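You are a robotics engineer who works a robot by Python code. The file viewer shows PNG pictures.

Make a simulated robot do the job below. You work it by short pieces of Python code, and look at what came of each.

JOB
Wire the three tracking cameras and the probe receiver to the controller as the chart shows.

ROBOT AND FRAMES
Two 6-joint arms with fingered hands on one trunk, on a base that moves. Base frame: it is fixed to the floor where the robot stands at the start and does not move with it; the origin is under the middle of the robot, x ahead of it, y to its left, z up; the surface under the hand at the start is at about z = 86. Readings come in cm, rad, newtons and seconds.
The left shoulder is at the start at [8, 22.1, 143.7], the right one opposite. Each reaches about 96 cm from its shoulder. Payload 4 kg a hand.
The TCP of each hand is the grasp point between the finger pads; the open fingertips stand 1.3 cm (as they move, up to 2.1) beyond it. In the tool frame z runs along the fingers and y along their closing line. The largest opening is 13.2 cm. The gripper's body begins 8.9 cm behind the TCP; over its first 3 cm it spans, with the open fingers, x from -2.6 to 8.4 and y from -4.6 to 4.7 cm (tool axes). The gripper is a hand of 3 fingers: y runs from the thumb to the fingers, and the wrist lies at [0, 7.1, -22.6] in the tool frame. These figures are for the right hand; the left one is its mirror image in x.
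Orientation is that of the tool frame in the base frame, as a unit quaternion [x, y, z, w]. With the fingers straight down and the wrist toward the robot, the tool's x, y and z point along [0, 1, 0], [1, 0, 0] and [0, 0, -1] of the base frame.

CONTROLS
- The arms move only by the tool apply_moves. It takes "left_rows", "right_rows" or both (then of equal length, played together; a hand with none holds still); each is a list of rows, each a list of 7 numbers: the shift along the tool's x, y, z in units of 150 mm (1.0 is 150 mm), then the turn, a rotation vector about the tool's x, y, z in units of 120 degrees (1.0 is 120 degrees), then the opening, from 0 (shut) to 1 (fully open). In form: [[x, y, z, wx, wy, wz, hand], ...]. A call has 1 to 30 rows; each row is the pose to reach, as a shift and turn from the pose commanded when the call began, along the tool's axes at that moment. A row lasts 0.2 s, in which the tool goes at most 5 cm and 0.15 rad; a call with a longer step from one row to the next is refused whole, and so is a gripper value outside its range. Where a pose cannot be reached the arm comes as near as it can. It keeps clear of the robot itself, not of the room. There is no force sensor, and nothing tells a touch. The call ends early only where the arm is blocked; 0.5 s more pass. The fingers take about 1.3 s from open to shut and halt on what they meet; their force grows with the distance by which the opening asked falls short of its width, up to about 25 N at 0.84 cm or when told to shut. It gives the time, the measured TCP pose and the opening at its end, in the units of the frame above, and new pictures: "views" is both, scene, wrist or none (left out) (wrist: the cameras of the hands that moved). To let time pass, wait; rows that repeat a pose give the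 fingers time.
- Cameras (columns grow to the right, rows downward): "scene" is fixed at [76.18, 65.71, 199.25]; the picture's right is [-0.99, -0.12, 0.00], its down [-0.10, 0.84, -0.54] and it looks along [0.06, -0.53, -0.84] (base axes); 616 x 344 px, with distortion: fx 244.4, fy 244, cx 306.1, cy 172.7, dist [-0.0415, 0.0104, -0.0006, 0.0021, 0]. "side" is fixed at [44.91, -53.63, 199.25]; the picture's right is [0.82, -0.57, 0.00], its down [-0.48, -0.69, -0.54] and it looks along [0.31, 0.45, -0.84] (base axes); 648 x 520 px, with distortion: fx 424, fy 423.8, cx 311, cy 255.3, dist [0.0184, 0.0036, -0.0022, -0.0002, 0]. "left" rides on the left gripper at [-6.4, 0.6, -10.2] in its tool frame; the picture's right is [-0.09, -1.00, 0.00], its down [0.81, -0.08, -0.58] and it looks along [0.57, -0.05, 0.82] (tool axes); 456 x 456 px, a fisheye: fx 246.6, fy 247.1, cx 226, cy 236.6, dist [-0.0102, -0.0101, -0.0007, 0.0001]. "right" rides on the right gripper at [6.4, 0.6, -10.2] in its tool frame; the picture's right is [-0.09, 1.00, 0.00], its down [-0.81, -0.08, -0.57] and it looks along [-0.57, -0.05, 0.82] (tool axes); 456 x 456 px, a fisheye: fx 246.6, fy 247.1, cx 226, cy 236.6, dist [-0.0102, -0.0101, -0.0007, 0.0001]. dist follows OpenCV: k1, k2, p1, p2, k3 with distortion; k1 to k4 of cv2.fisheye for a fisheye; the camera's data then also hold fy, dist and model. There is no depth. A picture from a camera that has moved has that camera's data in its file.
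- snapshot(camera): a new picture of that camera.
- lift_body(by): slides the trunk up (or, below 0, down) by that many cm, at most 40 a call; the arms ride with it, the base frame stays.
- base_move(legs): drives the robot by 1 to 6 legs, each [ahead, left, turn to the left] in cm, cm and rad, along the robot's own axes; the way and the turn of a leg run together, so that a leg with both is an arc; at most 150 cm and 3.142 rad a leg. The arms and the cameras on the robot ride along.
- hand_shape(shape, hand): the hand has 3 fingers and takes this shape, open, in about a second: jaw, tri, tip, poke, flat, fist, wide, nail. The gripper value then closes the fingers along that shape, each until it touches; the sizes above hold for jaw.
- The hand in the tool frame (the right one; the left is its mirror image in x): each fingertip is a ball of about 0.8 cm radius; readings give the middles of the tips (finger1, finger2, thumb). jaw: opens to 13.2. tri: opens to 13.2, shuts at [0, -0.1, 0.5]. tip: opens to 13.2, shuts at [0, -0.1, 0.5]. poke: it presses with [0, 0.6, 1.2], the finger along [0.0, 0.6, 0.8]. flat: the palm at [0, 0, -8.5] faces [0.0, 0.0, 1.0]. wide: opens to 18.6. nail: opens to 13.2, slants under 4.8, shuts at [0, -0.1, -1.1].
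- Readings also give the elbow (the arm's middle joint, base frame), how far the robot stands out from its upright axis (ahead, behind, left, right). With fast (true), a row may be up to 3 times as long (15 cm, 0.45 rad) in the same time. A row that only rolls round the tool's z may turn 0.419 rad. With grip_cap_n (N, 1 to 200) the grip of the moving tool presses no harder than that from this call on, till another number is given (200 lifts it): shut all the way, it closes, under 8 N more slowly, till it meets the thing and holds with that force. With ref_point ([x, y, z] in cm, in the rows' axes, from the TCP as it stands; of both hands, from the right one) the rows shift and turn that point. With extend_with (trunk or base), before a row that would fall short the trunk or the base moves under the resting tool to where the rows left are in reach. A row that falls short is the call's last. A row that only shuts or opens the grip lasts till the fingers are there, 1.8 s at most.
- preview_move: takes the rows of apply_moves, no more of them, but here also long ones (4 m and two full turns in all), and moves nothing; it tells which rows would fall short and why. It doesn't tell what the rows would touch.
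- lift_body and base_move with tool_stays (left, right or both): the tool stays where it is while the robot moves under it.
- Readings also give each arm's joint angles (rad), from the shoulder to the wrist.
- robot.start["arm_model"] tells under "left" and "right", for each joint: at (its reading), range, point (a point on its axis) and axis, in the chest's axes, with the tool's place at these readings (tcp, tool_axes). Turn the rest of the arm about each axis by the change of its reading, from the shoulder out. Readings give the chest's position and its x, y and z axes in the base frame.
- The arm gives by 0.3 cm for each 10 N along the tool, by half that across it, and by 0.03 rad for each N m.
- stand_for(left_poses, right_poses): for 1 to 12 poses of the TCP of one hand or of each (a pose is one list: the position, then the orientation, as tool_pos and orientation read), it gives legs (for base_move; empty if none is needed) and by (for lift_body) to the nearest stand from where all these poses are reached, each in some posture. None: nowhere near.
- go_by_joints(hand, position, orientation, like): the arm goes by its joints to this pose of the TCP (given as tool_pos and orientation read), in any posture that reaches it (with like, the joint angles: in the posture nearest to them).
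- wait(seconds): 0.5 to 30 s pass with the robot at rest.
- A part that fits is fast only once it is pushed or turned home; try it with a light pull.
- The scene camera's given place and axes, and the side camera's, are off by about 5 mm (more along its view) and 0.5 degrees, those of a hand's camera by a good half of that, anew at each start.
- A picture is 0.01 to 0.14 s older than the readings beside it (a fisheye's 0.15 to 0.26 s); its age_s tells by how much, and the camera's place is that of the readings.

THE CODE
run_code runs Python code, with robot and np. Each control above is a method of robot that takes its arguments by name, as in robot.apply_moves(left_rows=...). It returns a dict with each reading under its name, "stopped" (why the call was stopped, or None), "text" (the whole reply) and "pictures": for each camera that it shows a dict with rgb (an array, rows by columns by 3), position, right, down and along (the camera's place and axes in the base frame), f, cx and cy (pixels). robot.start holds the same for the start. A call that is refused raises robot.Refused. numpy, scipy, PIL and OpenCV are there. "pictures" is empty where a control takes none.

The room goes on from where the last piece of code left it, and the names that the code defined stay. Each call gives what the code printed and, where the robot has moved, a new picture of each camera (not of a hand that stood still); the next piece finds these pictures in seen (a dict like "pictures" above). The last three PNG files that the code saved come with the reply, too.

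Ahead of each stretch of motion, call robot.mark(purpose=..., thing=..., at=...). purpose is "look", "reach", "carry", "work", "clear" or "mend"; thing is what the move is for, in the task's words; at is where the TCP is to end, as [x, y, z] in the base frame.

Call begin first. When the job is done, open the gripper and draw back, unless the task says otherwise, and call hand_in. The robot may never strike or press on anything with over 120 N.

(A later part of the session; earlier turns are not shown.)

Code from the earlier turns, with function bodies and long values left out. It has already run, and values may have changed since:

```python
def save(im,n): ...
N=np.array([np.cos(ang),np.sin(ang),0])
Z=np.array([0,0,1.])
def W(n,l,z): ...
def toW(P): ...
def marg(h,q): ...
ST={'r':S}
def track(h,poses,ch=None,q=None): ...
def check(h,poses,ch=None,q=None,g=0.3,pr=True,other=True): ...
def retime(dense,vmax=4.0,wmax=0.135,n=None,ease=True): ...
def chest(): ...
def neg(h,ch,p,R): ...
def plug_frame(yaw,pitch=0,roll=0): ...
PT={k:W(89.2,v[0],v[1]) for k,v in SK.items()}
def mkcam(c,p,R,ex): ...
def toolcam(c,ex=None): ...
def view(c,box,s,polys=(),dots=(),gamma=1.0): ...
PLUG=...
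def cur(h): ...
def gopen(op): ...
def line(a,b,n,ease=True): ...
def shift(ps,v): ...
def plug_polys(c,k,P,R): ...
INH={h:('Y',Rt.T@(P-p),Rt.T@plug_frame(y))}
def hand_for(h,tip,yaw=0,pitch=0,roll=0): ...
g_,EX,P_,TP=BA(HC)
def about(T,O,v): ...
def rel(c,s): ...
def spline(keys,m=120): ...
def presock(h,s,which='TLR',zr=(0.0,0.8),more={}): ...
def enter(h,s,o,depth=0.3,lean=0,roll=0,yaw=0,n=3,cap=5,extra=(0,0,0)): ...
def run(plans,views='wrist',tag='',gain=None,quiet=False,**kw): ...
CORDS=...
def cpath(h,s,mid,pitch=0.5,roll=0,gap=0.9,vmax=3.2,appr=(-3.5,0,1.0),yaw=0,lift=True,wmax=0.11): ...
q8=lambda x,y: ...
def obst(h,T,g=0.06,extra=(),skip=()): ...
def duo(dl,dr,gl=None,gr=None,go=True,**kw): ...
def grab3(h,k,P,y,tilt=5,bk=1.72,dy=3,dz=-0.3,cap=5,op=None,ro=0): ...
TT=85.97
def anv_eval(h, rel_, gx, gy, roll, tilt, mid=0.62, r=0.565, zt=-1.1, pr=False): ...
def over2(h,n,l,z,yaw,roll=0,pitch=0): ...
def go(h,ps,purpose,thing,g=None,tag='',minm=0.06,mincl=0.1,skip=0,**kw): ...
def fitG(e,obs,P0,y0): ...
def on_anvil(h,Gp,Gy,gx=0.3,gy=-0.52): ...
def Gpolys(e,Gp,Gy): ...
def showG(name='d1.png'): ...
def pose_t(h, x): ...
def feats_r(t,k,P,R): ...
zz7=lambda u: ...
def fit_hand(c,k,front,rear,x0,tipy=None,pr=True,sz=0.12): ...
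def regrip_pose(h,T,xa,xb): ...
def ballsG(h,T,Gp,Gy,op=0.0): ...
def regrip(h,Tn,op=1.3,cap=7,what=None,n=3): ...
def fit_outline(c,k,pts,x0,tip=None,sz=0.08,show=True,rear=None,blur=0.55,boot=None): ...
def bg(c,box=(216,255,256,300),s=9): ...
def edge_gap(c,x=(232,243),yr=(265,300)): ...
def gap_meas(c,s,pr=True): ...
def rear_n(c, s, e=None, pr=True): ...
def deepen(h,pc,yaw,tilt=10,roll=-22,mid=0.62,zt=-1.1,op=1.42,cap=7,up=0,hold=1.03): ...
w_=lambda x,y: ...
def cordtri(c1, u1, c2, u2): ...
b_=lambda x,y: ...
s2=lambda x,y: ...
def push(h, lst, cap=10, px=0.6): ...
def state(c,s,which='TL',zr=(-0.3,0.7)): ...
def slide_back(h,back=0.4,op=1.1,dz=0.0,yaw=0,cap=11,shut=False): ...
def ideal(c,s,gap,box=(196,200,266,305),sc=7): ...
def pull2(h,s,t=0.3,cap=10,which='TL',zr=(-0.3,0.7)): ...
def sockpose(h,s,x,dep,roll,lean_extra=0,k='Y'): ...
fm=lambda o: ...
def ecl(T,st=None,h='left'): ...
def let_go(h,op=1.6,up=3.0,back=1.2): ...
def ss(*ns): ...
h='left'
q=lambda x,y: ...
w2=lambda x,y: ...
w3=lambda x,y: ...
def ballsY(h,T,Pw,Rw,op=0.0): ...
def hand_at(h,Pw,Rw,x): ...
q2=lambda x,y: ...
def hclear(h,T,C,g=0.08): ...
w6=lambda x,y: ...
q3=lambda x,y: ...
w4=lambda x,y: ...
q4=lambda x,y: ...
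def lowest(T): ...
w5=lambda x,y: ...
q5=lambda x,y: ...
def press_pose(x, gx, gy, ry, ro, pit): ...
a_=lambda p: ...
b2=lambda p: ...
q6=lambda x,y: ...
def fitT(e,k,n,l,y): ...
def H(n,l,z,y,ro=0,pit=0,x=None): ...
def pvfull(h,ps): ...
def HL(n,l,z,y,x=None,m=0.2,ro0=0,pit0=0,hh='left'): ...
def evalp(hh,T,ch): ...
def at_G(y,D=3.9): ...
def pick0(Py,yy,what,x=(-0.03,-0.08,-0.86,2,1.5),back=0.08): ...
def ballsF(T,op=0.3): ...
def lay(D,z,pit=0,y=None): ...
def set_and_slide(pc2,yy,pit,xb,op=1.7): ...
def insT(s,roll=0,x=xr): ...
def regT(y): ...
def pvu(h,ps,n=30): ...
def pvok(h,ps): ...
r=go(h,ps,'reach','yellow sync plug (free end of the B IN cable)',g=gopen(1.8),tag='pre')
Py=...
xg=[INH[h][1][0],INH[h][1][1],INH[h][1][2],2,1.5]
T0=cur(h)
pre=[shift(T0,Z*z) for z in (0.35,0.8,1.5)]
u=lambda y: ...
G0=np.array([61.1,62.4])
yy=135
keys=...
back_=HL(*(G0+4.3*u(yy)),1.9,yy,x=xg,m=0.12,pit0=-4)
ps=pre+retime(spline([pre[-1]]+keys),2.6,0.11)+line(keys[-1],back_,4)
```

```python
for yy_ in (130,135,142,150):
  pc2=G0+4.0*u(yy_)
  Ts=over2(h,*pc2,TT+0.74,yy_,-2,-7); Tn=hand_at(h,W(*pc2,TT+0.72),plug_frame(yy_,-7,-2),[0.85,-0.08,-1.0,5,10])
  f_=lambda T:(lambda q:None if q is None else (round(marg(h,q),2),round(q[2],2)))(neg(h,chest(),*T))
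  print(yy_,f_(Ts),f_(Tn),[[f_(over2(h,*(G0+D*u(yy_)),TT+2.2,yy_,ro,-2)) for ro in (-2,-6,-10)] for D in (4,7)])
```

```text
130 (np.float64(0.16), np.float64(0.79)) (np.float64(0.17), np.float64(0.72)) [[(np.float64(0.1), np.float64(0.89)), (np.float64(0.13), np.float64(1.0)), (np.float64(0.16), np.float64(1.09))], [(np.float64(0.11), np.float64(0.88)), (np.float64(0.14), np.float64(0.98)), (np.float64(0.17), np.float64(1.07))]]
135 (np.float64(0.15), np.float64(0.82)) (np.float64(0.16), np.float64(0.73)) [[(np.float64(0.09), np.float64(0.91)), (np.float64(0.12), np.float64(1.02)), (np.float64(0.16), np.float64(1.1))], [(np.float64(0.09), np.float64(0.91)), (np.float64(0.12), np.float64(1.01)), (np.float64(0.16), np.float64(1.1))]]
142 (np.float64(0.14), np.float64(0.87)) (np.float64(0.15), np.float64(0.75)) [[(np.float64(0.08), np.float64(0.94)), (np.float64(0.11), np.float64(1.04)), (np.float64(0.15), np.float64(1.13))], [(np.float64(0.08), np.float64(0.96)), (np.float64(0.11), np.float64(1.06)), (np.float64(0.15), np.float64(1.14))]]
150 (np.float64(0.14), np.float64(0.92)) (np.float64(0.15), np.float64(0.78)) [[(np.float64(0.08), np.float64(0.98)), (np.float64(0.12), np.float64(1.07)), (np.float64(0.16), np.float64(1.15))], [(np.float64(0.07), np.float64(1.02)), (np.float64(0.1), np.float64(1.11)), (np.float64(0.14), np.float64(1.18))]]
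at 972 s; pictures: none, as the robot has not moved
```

```python
yy=135
keys=keys[:3]+[over2(h,*(G0+1.5*u(yy)),TT+3.6,yy+2,-14,-1),over2(h,*(G0+7.0*u(yy)),TT+2.3,yy,-8,-2)]
back_=over2(h,*(G0+4.2*u(yy)),TT+1.6,yy,-4,-5)
ps=pre+retime(spline([pre[-1]]+keys),2.6,0.11)+line(keys[-1],back_,4)
print([round(min(lowest(p).values()),1) for p in ps[::3]])
r=go(h,ps,'carry','yellow sync plug: lay its cord over the green plug for a rear grip',tag='carry',grip_cap_n=5,mincl=0.0)
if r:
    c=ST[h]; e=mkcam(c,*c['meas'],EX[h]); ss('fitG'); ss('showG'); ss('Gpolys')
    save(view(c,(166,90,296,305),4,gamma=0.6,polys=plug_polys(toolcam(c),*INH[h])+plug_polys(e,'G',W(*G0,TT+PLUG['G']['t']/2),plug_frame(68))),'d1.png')
```

```text
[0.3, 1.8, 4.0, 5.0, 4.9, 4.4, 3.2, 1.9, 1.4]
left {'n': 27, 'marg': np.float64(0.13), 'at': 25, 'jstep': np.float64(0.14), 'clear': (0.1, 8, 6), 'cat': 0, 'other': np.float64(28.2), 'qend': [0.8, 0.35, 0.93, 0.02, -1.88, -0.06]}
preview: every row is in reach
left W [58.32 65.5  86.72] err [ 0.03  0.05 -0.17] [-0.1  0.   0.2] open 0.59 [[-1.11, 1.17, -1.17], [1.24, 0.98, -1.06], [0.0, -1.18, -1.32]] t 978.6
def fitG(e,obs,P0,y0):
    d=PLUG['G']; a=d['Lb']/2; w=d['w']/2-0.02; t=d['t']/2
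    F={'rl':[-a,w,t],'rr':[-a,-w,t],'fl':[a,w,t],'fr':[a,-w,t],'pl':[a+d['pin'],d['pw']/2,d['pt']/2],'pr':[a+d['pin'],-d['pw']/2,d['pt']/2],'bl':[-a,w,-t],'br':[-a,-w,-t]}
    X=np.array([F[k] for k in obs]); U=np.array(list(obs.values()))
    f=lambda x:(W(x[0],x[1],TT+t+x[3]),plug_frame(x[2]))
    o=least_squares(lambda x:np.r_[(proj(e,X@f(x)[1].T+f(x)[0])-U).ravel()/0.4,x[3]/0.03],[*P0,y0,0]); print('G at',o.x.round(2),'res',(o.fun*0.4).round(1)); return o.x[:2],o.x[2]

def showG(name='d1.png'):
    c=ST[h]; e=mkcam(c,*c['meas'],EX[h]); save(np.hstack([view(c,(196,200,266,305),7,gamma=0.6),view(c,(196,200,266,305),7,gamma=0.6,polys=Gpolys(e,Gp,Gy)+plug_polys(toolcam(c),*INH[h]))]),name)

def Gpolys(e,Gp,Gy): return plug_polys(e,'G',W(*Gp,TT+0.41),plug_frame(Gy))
at 979 s; pictures: scene, left, side, d1.png
```

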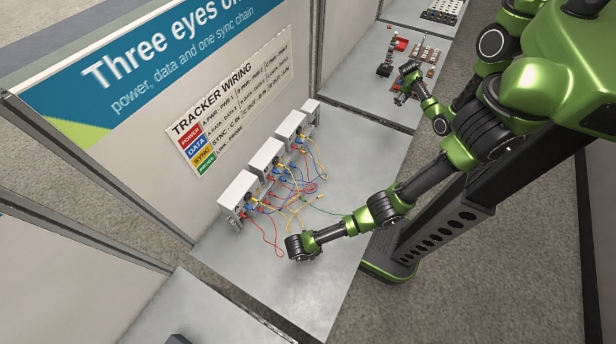

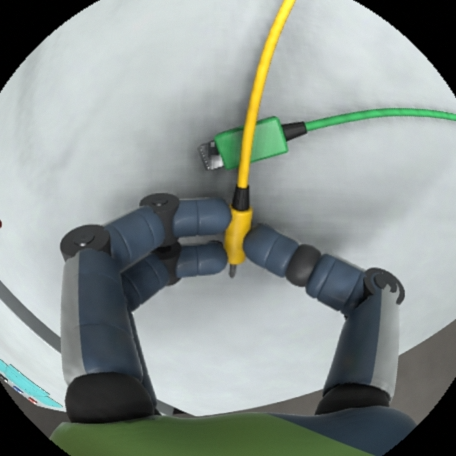

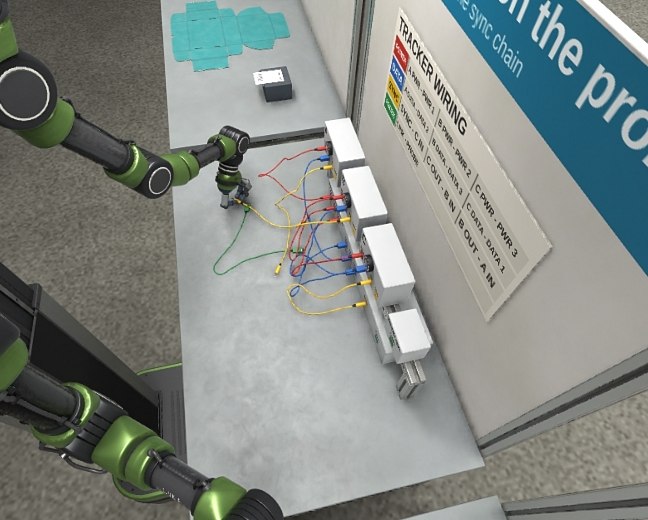

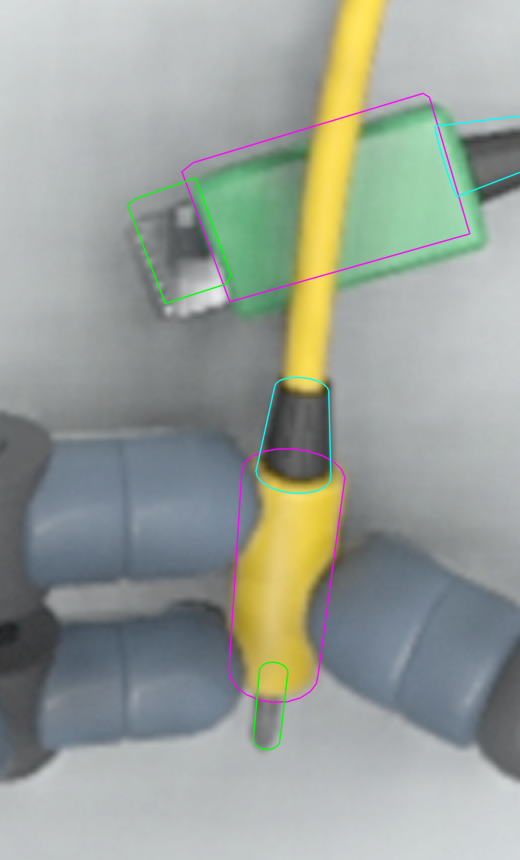

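```python
pc2=G0+4.1*u(yy)
Tn,Pw,Rw=set_and_slide(pc2,yy,-7,[0.85,-0.08,-1.0,5,10])
```

```text
{'f1': 0.28, 'f2': 0.51, 'th': 0.29, 'body': 8.01}
{'f1': 0.03, 'f2': -0.1, 'th': -0.03, 'body': 7.78}
left {'n': 3, 'marg': np.float64(0.14), 'at': 0, 'jstep': np.float64(0.05), 'clear': (0.1, 8, 12), 'cat': 2, 'other': np.float64(40.2), 'qend': [0.81, 0.39, 0.83, 0.04, -1.85, -0.09]}
preview: every row is in reach
left W [58.39 65.29 86.08] err [ 0.04 -0.04  0.05] [-0.1 -0.1 -0.2] open 0.56 [[-1.11, 1.17, -1.17], [1.17, 1.09, -1.02], [0.0, -1.18, -1.32]] t 979.6
left W [58.73 64.68 85.84] err [-0.06 -0.07  0.19] [ 0.1  0.2 -0.3] open 1.76  t 981.8
at 982 s; pictures: scene, left, side, d1.png
```

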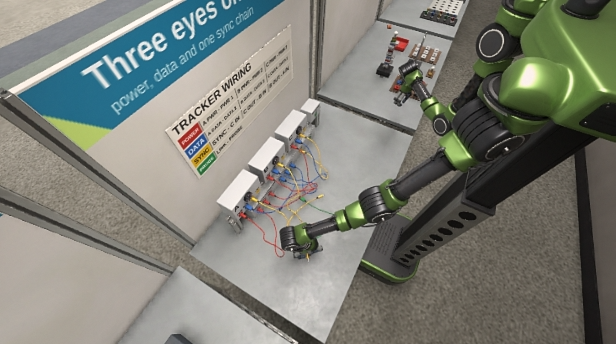

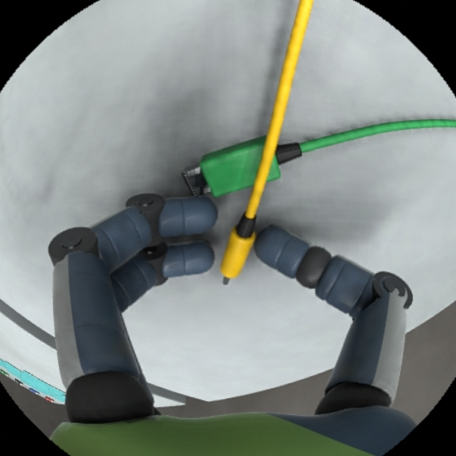

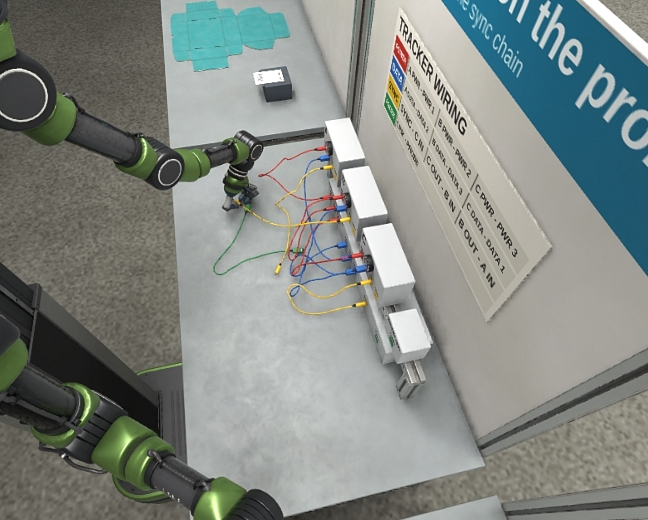

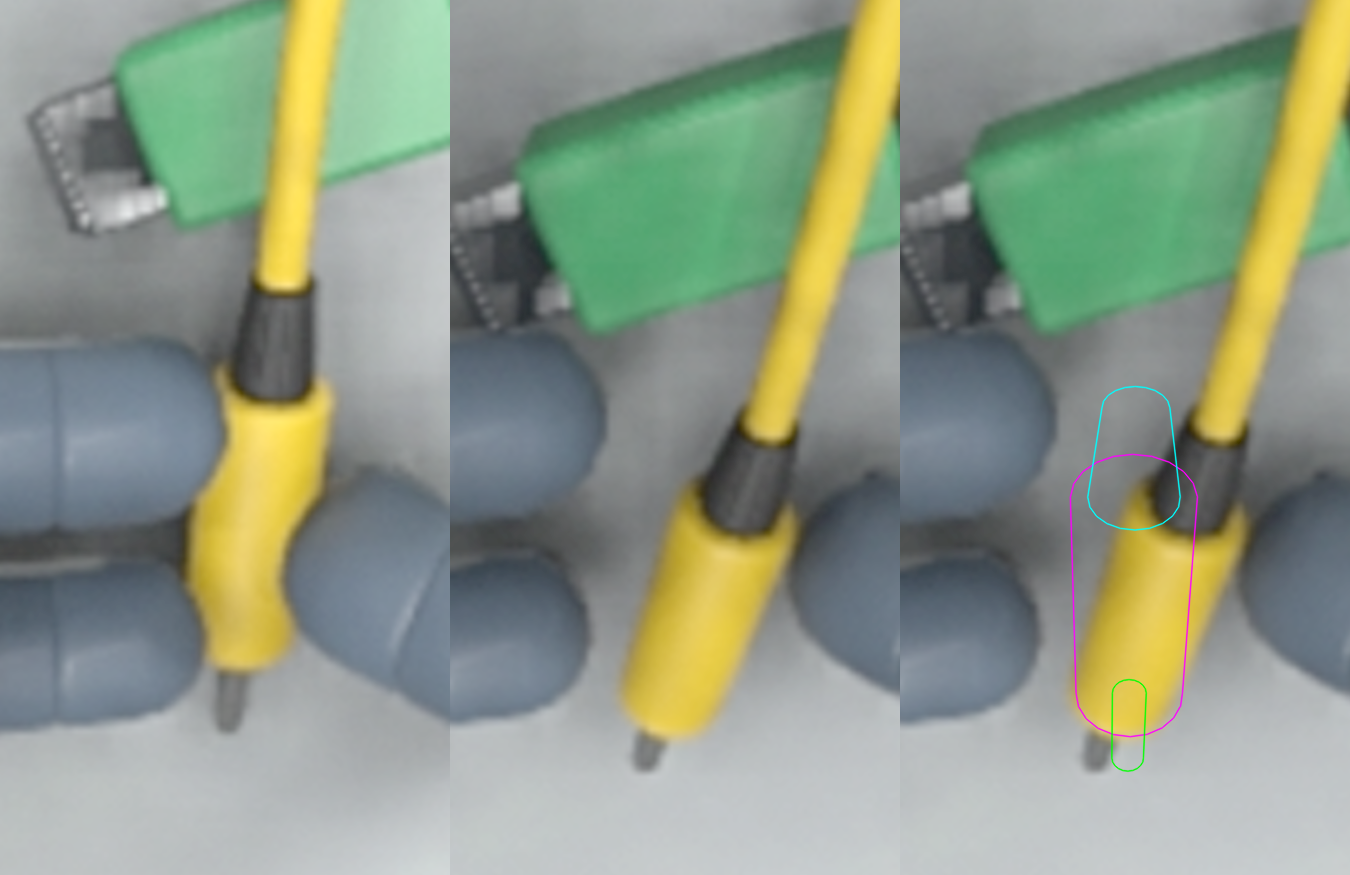

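```python
c=ST[h]
cv_=lambda x,y:(((x-450)/5+186-196)*7,((y/5)+130-200)*7)
pts=[cv_(*p) for p in [(676,510),(650,600),(625,685),(630,720),(670,738),(705,725),(745,645),(790,535)]]
x=fit_outline(c,'Y',pts,[0.85,-0.3,-0.85,-6,10],tip=cv_(645,771),rear=cv_(745,533),sz=0.05,blur=0.35)
P_,R_=pose_t(h,x); Tm=c['meas']; Pw2=Tm[0]+Tm[1]@P_; w=toW(Tm[1]@R_[:,0]); print(toW(Pw2)-[0,0,TT],np.degrees(np.arctan2(w[1],w[0])),np.degrees(np.arcsin(w[2])))
```

```text
in hand: mid 1.00 y -0.20 z -0.68 yaw -7.3 tilt 8.5 res [ 0.8  1.3  1.6 -0.3  0.   1.3  1.   1.2  0.6 -0.4 -0.2 -0.4  1.2 -0. ]
[57.93688542 65.27335334  0.60220332] 122.52214487151579 -4.963176756419675
at 982 s; pictures: d2.png
```

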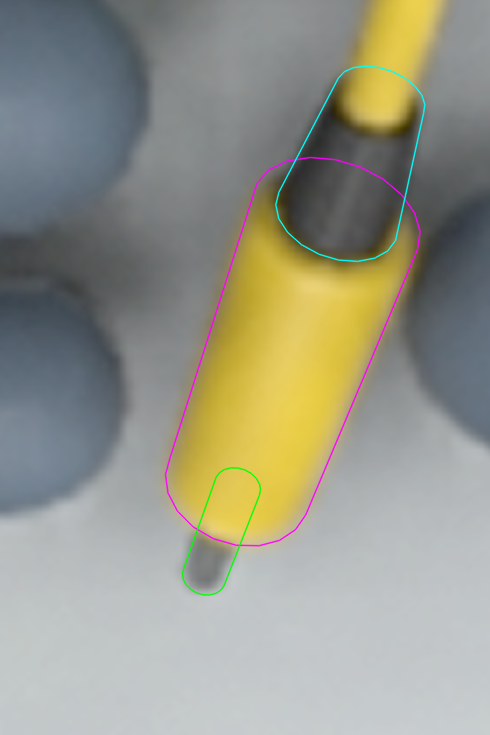

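```python
T0=cur(h); T1=shift(about(T0,Pw2,W(0,0,-5)),T0[1]@np.array([0.08,-0.12,0])); T1=(np.array([T1[0][0],T1[0][1],T0[0][2]]),T1[1])
robot.mark(purpose='reach',thing='rear grip on the yellow sync plug',at=T1[0].tolist())
r=run({h:(line(T0,T1,2,False),None)},views='none',gain=0,grip_cap_n=6)
r=run({h:([T1]*3,0)},tag='shut',grip_cap_n=6,gain=0); c=ST[h]
save(view(c,(196,200,266,305),7,gamma=0.6),'d1.png')
```

```text
left W [58.68 64.47 85.86] err [ 0.09 -0.18  0.21] [0.  0.4 0.1] open 1.73  t 982.8
left W [58.66 64.47 85.84] err [ 0.06 -0.19  0.19] [ 0.   0.5 -0. ] open 0.53 [[-1.18, 0.89, -0.98], [1.15, 1.12, -0.98], [0.05, -1.22, -1.23]] t 984.0
at 984 s; pictures: scene, left, side, d1.png
```

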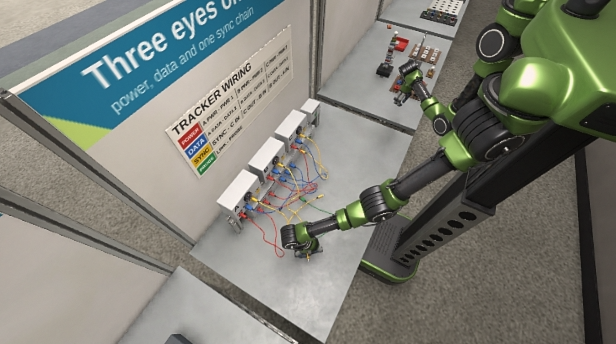

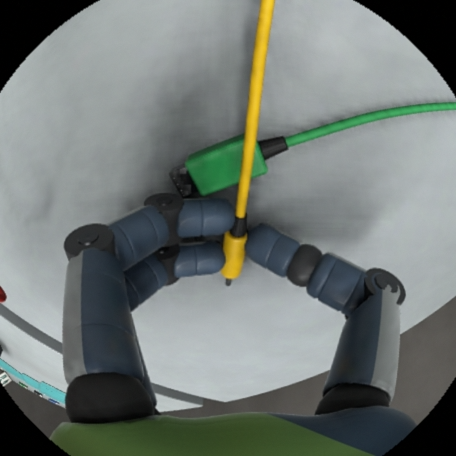

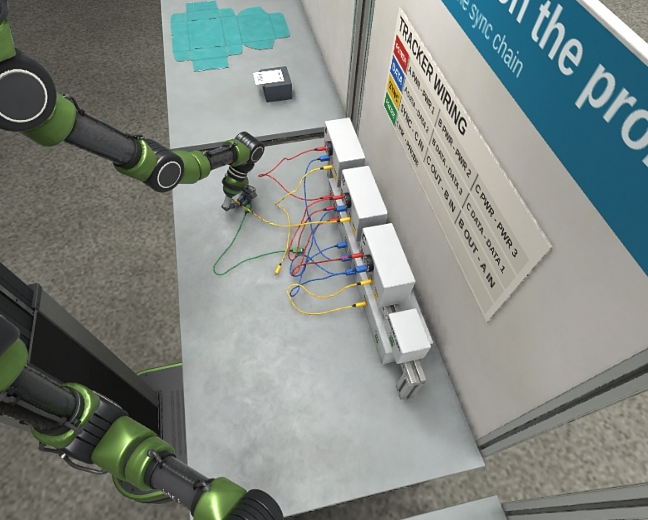

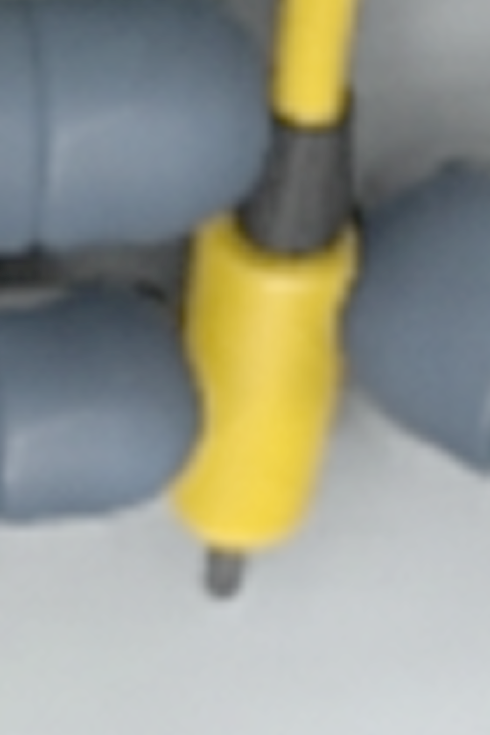

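```python
T0=cur(h); T0=(T0[0]+W(0.04,-0.12,0.15),T0[1]); ps=[shift(about(T0,T0[0],T0[1][:,0]*ro),Z*z) for z,ro in ((0.35,-0.5),(0.95,-2),(1.8,-5))]
print([marg(h,q) for q in track(h,ps)])
r=go(h,ps,'carry','yellow sync plug to C OUT',tag='lift',grip_cap_n=6,mincl=-0.5,gain=0); c=ST[h]
save(view(c,(196,200,266,305),7,gamma=0.6),'d1.png')
```

```text
[np.float64(0.1335124199815212), np.float64(0.11477597101775938), np.float64(0.1034012068641994)]
left {'n': 3, 'marg': np.float64(0.1), 'at': 2, 'jstep': np.float64(0.12), 'clear': (0.2, 8, 6), 'cat': 0, 'other': np.float64(39.2), 'qend': [0.71, 0.3, 1.03, -0.1, -1.9, -0.08]}
preview: every row is in reach
left W [58.58 64.41 87.7 ] err [-0.06 -0.13  0.11] [-0.2 -0.  -0.2] open 0.51 [[-1.15, 1.05, -1.13], [1.15, 1.12, -0.98], [0.05, -1.22, -1.23]] t 985.1
at 985 s; pictures: scene, left, side, d1.png
```

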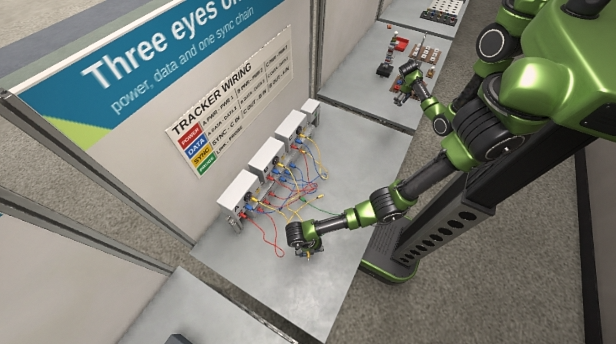

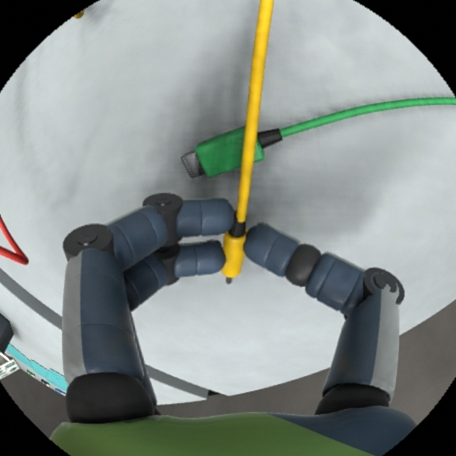

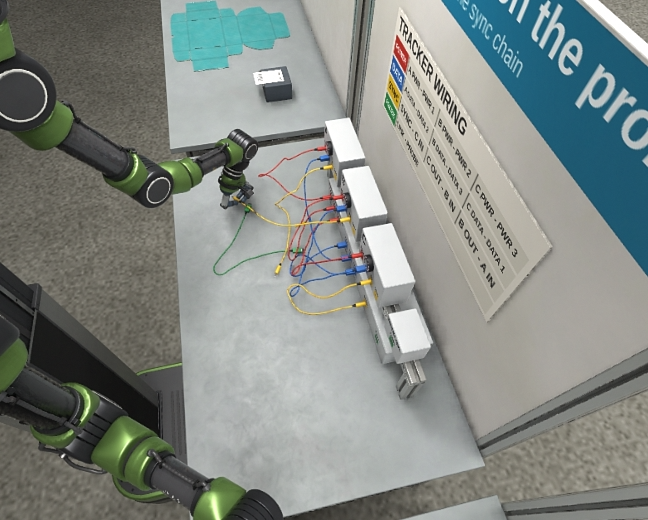

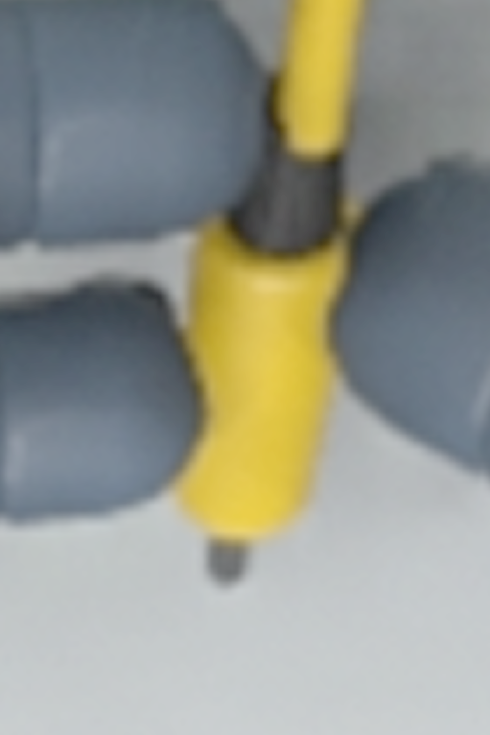

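```python
pts=[(197,250),(191,290),(188,325),(180,497),(197,527),(240,541),(283,531),(307,505),(318,450),(327,385),(357,210)]
for z0 in (-0.6,-0.8,-1.0,-1.2):
    x=fit_outline(c,'Y',pts,[0.9,-0.06,z0,3,12],tip=(227,586),rear=(283,255),sz=0.02,blur=0.35)
x=fit_outline(c,'Y',pts,[0.9,-0.06,-0.9,3,12],tip=(227,586),rear=(283,255),sz=0.3,blur=0.35)
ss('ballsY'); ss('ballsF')
```

```text
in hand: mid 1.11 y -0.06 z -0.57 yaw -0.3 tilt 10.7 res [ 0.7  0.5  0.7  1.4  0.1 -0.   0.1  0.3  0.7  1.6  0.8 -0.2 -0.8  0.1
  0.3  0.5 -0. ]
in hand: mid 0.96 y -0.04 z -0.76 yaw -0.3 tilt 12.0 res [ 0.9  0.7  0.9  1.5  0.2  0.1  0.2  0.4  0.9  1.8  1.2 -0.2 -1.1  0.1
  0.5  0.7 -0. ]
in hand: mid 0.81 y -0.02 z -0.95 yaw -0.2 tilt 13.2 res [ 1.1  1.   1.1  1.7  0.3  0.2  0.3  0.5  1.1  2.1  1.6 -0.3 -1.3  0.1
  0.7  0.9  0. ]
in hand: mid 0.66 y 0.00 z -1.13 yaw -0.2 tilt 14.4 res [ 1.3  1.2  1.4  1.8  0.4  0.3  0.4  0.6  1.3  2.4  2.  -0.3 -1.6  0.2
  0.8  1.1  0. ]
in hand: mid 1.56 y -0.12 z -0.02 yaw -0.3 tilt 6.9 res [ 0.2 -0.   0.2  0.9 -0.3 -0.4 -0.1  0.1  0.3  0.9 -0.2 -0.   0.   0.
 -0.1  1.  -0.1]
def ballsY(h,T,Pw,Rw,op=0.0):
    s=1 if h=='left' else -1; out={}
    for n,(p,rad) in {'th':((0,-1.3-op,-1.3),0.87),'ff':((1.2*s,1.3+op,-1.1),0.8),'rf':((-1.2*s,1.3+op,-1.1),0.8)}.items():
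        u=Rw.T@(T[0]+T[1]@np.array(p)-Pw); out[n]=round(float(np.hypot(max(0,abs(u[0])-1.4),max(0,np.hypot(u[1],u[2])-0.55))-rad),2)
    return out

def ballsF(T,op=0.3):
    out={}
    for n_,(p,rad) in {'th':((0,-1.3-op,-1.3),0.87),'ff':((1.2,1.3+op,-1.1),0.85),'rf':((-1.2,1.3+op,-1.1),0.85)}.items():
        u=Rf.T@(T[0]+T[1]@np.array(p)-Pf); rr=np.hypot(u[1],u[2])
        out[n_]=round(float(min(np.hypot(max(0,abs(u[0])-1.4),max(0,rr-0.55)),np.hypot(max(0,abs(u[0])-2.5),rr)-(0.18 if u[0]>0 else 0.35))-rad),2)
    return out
at 985 s; pictures: d2.png
```

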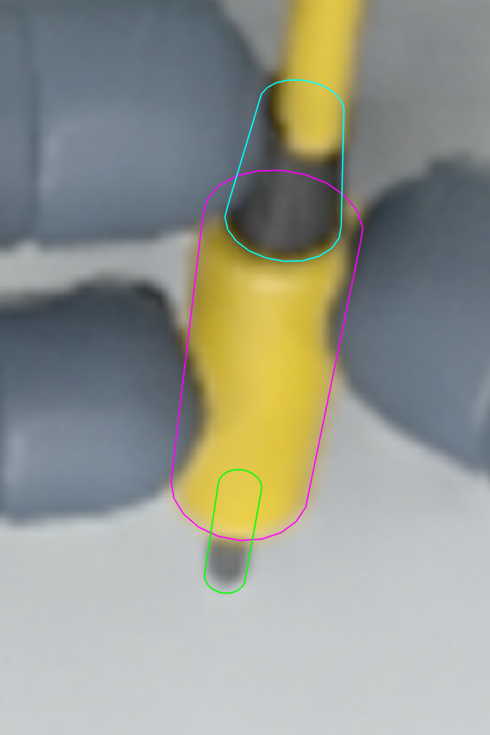

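```python
xh=fit_outline(c,'Y',pts,[0.9,-0.06,-0.76,3,12],tip=(227,586),rear=(283,255),sz=0.02,blur=0.35,show=False); INH[h]=('Y',*pose_t(h,xh)); s='COUT'
for ro in (-6,-3,0,3,6):
    T=hand_for(h,PT[s]+N*1.3,0,1,ro); print(ro,obst(h,T),obst(h,T,g=gopen(1.6)),evalp(h,T,chest()))
```

```text
in hand: mid 0.99 y -0.04 z -0.72 yaw -0.3 tilt 11.7 res [ 0.8  0.7  0.9  1.5  0.2  0.1  0.2  0.4  0.9  1.8  1.1 -0.2 -1.   0.1
  0.5  0.7 -0. ]
-6 {'tip': 0.39, 'face': 0.61, 'lens': 1.06, 'CIN': 0.1} {'tip': 0.38, 'face': 0.8, 'lens': 1.06, 'CIN': -0.08} (0.30379959797233064, 50.11549965865798)
-3 {'tip': 0.38, 'face': 0.64, 'lens': 0.99, 'CIN': 0.29} {'tip': 0.38, 'face': 0.84, 'lens': 0.99, 'CIN': 0.13} (0.23885756587925683, 50.44950640183542)
0 {'tip': 0.38, 'face': 0.67, 'lens': 0.93, 'CIN': 0.49} {'tip': 0.38, 'face': 0.88, 'lens': 0.93, 'CIN': 0.32} (0.15877181365546383, 50.8874744658017)
3 {'tip': 0.38, 'face': 0.69, 'lens': 0.91, 'CIN': 0.68} {'tip': 0.38, 'face': 0.91, 'lens': 0.9, 'CIN': 0.49} (0.0518872968585537, 51.51244993300447)
6 {'tip': 0.38, 'face': 0.71, 'lens': 0.9, 'CIN': 0.88} {'tip': 0.38, 'face': 0.93, 'lens': 0.89, 'CIN': 0.64} (-0.14937277705524182, 52.795049892595785)
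at 985 s; pictures: none, as the robot has not moved
```

```python
xl=list(xh)
mid=[HL(59.5,60,4.2,124,x=xl,m=0.15),HL(61,48,9,98,x=xl,m=0.17),HL(64,34,14,55,x=xl,m=0.18),HL(72,20,17.6,16,x=xl,m=0.18)]
ps=cpath(h,s,mid,pitch=1,roll=-1,gap=0.9,lift=False,vmax=3.2,wmax=0.11)
d=check(h,ps); pvok(h,ps); print([hclear(h,p,np.vstack([CORDS[k] for k in CORDS if k not in('Y1',)])) for p in ps[::3]])
print([(toW(p[0]).round(0).tolist(),float(round(marg(h,q),2)),float(round(q[2],2))) for p,q in zip(ps[::2],track(h,ps)[::2])])
```

```text
(59.5, 60, 4.2, 124) roll,pitch (np.int64(-20), np.int64(0)) (0.18, [13.0, 25.0])
(61, 48, 9, 98) roll,pitch (np.int64(-28), np.int64(0)) (0.2, [5.0, 21.0])
(64, 34, 14, 55) roll,pitch (np.int64(-28), np.int64(4)) (0.18, [3.0, 23.0])
(72, 20, 17.6, 16) roll,pitch (np.int64(-16), np.int64(12)) (0.19, [13.0, 19.0])
left {'n': 28, 'marg': np.float64(0.11), 'at': 0, 'jstep': np.float64(0.23), 'clear': (1.5, 8, 12), 'cat': 0, 'other': np.float64(24.3), 'qend': [-0.51, 0.67, 0.82, -0.69, -1.67, -0.99]}
preview: every row is in reach
[6.1, 5.6, 10.0, 8.6, 8.4, 10.1, 11.1, 8.3, 5.7, 2.8]
[([59.0, 64.0, 88.0], 0.11, 1.08), ([60.0, 61.0, 89.0], 0.16, 1.32), ([61.0, 55.0, 91.0], 0.21, 1.55), ([61.0, 50.0, 93.0], 0.21, 1.7), ([62.0, 46.0, 95.0], 0.2, 1.8), ([62.0, 42.0, 96.0], 0.19, 1.87), ([63.0, 38.0, 98.0], 0.18, 1.92), ([64.0, 34.0, 99.0], 0.18, 1.94), ([65.0, 30.0, 100.0], 0.2, 1.94), ([67.0, 25.0, 101.0], 0.21, 1.9), ([70.0, 21.0, 102.0], 0.2, 1.8), ([74.0, 17.0, 103.0], 0.17, 1.6), ([79.0, 14.0, 103.0], 0.18, 1.26), ([84.0, 13.0, 102.0], 0.3, 0.89)]
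at 985 s; pictures: scene, side
```

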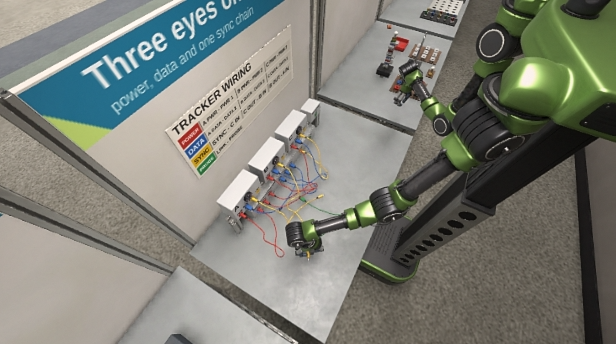

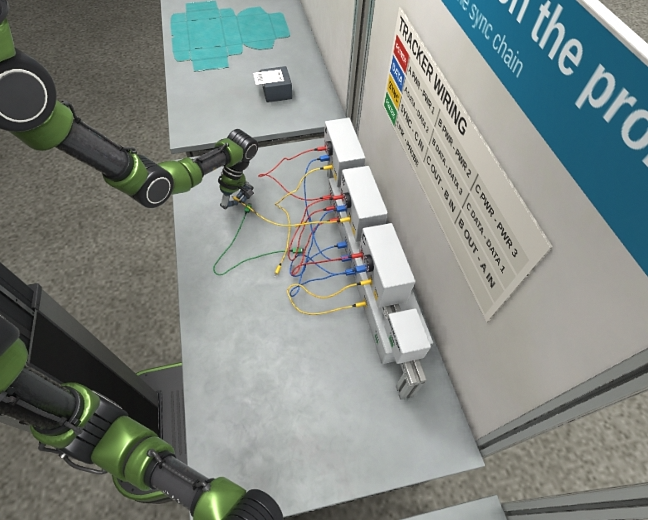

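```python
ps=retime(spline([cur(h)]+mid[:3]),3.2,0.11)
c0=ST[h]; r=go(h,ps,'carry','yellow sync plug to C OUT',tag='carry',grip_cap_n=6); c=ST[h]
save(np.hstack([view(x_,(196,200,266,305),7,gamma=0.6) for x_ in (c0,c)]),'d1.png')
```

```text
left {'n': 17, 'marg': np.float64(0.11), 'at': 0, 'jstep': np.float64(0.12), 'clear': (1.7, 8, 12), 'cat': 0, 'other': np.float64(29.6), 'qend': [-0.17, -0.21, 1.94, -0.3, -1.82, -0.38]}
preview: every row is in reach
left W [63.71 33.03 99.09] err [-0.23 -0.07 -0.04] [-0.3  0.3  0. ] open 0.5 [[-1.15, 1.05, -1.13], [1.15, 1.12, -0.98], [0.05, -1.22, -1.23]] t 989.7
at 990 s; pictures: scene, left, side, d1.png
```

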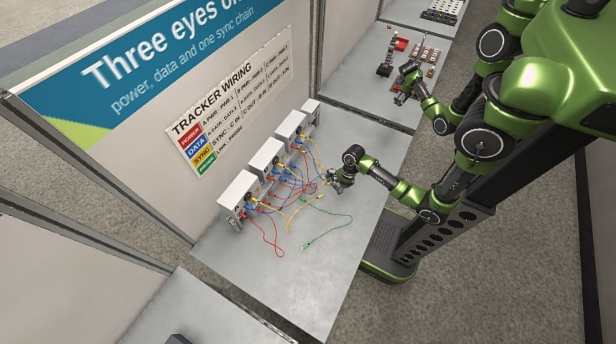

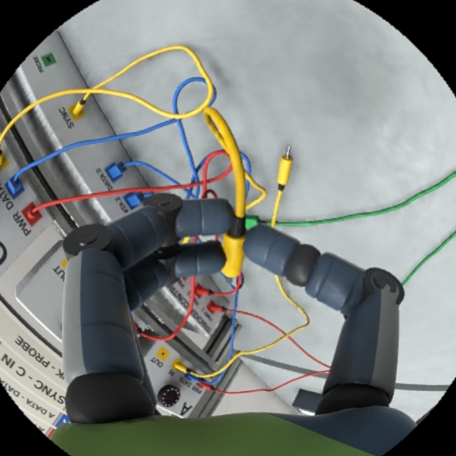

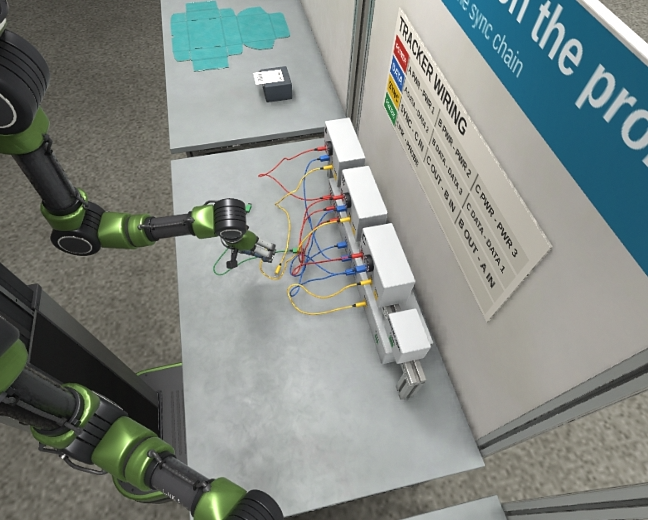

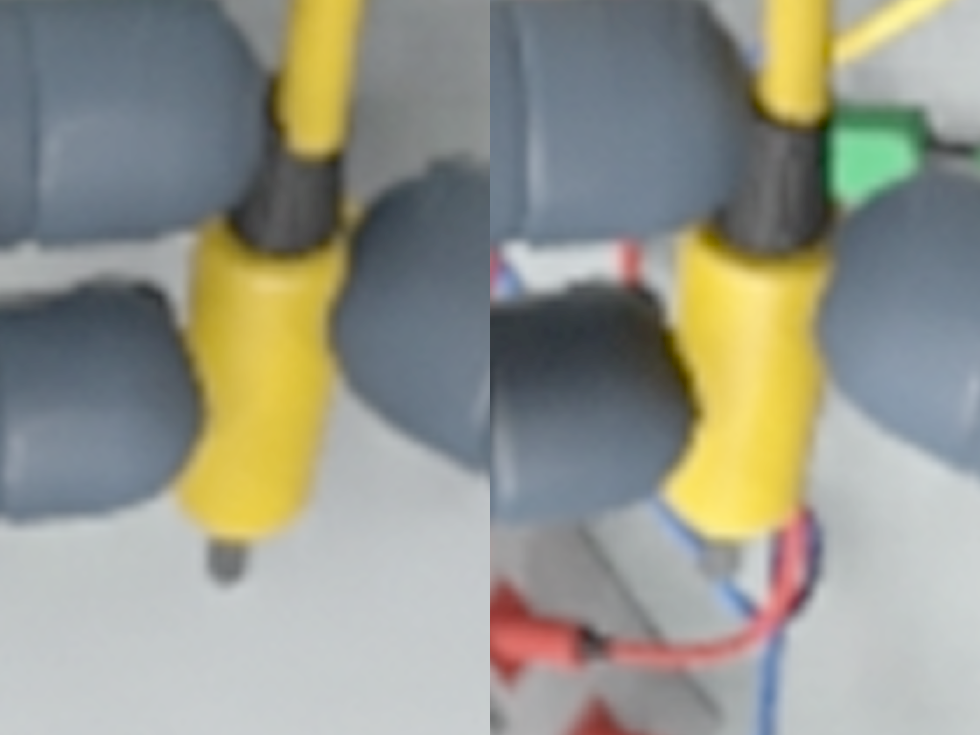

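```python
ps=cpath(h,s,mid[3:],pitch=1,roll=-1,gap=0.9,lift=False,vmax=3.0,wmax=0.11)
r=go(h,ps,'carry','yellow sync plug to C OUT',tag='carry',grip_cap_n=6)
if r: c=presock(h,s); save(view(c,(196,200,266,305),7,gamma=0.6),'d2.png')
```

```text
left {'n': 14, 'marg': np.float64(0.17), 'at': 9, 'jstep': np.float64(0.21), 'clear': (2.5, 1, 0), 'cat': 13, 'other': np.float64(24.4), 'qend': [-0.5, 0.67, 0.83, -0.69, -1.68, -0.99]}
preview: every row is in reach
left W [ 84.96  12.85 101.85] err [ 0.   -0.2  -0.13] [ 0.1  0.3 -0.1] open 0.5 [[-1.15, 1.05, -1.13], [1.15, 1.12, -0.98], [0.05, -1.22, -1.23]] t 992.9
loc-cmd [-0.02 -0.17 -0.15] loc-meas [-0.02 -0.07 -0.08] res {'T': -0.0, 'L': 0.01, 'R': 0.01}
tip-socket [-0.87 -0.23 -0.15] yaw -0.1 pitch 0.8 roll -0.9 lean 12.5
at 993 s; pictures: scene, left, side, d1.png, d2.png
```

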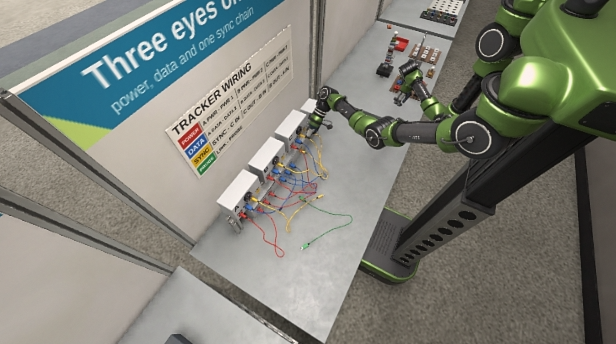

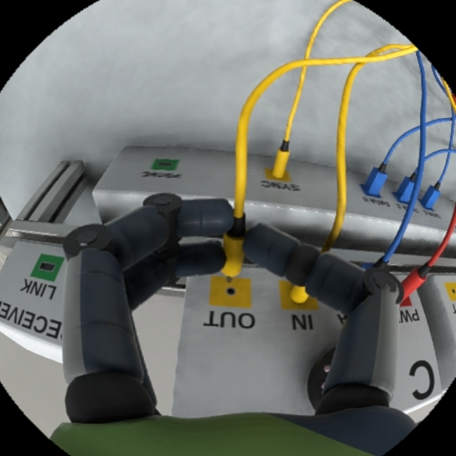

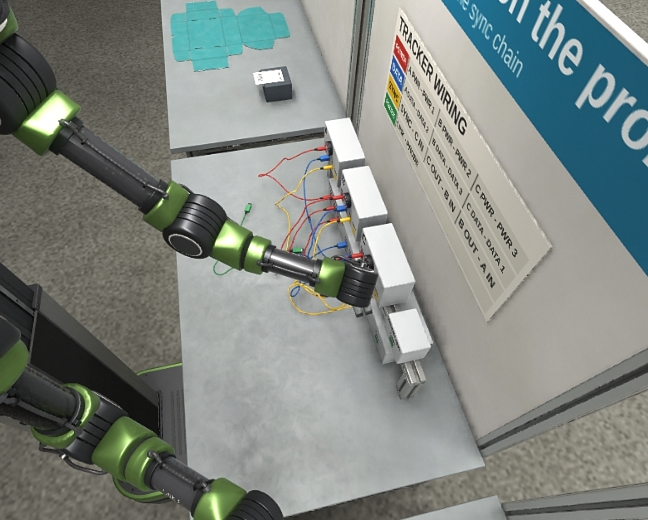

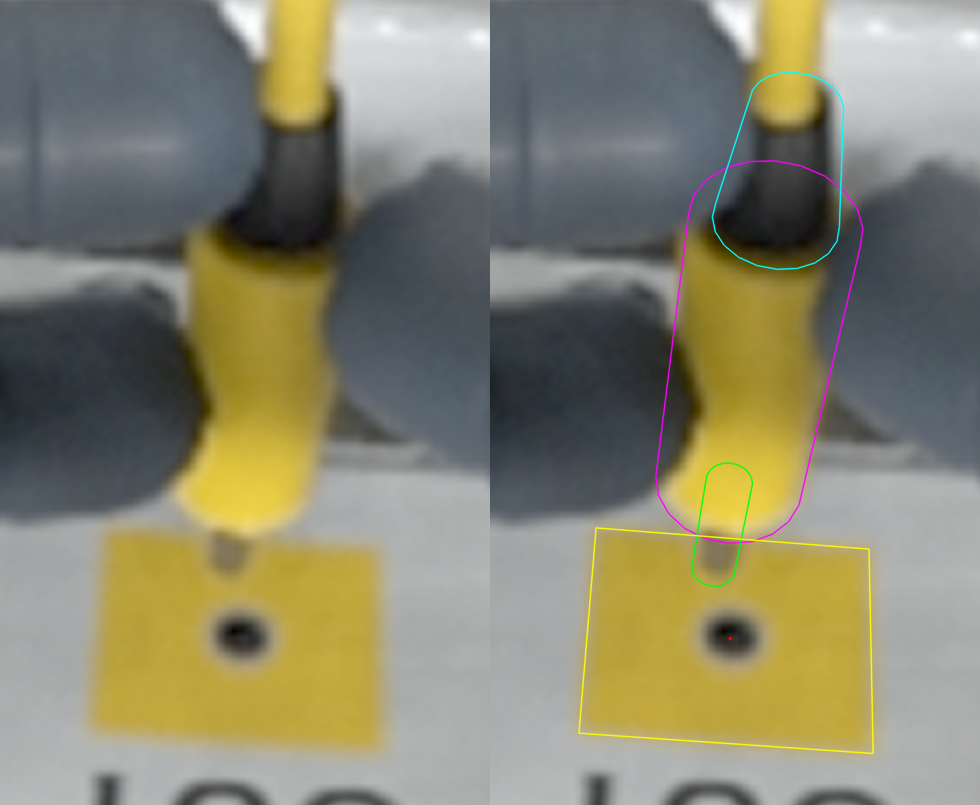

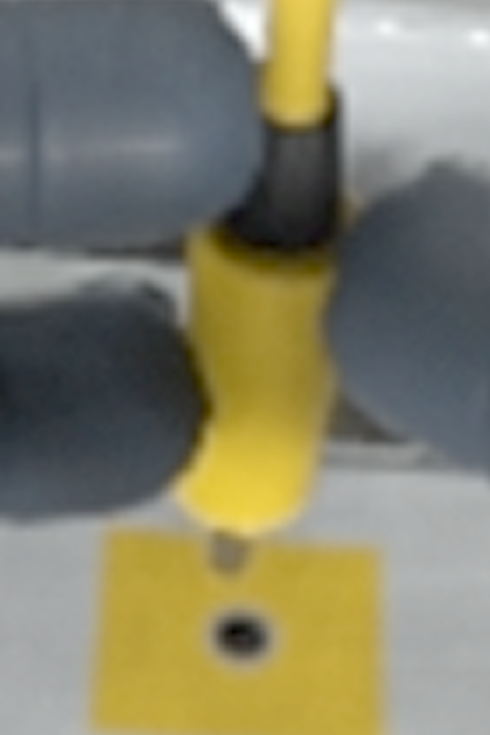

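```python
pts=[(189,250),(189,300),(178,492),(197,520),(240,534),(283,524),(307,497),(320,445),(333,380),(355,205)]
xh=fit_outline(c,'Y',pts,[0.9,-0.06,-0.73,3,12],tip=(229,577),rear=(285,250),sz=0.02,blur=0.35); INH[h]=('Y',*pose_t(h,xh)); o=rel(c,s)
```

```text
in hand: mid 0.95 y -0.03 z -0.70 yaw 0.6 tilt 12.2 res [ 0.4  1.1  1.   0.1  0.1  0.2  0.6  0.5  0.7  1.  -0.1 -0.8 -0.1  0.3
  0.5  0. ]
tip-socket [-0.91 -0.21 -0.2 ] yaw 0.7 pitch 0.3 roll -1.1 lean 12.5
at 993 s; pictures: d2.png
```

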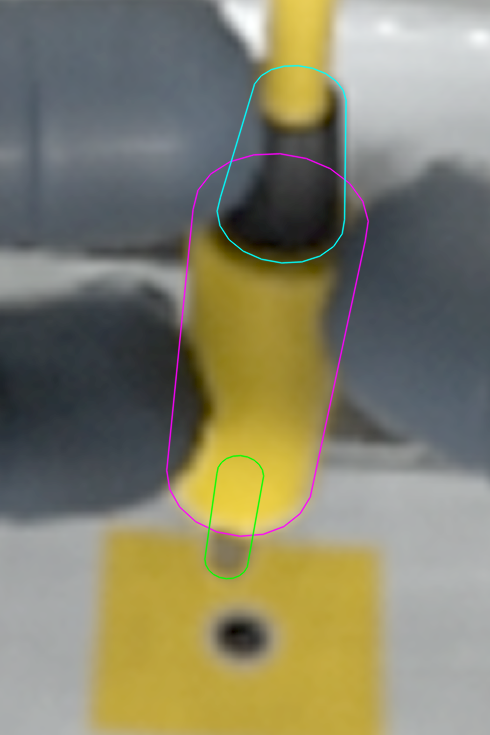

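```python
c=enter(h,s,o,depth=0.25,lean=0.3,yaw=-0.5,cap=7,extra=(0,-0.03,0.04)); state(c,s)
save(np.hstack([view(c,(196,200,266,305),7,gamma=0.5),ideal(c,s,1.0)]),'d2.png')
```

```text
clear (1.3, 4, 15, 0.36)
left W [ 85.93  12.99 102.16] err [-0.2  -0.18  0.03] [ 0.4  0.  -0.1] open 0.5 [[-1.2, 0.88, -1.09], [1.15, 1.12, -0.98], [0.05, -1.22, -1.23]] t 994.1
loc-cmd [-0.24 -0.12 -0.04] loc-meas [-0.04  0.06 -0.07] res {'T': -0.0, 'L': -0.0}
COUT plate edge 1.02 (1.01) body 0.05 slope 0.64 -> gap 0.77
tip-socket [0.03 0.01 0.15] yaw 0.2 pitch 0.7 roll -0.8 lean 12.9
{'tip': 1.63, 'face': 1.84, 'lens': 2.08, 'CIN': 0.99}
pinch off axis [0.   0.11]
at 994 s; pictures: scene, left, side, d1.png, d2.png
```

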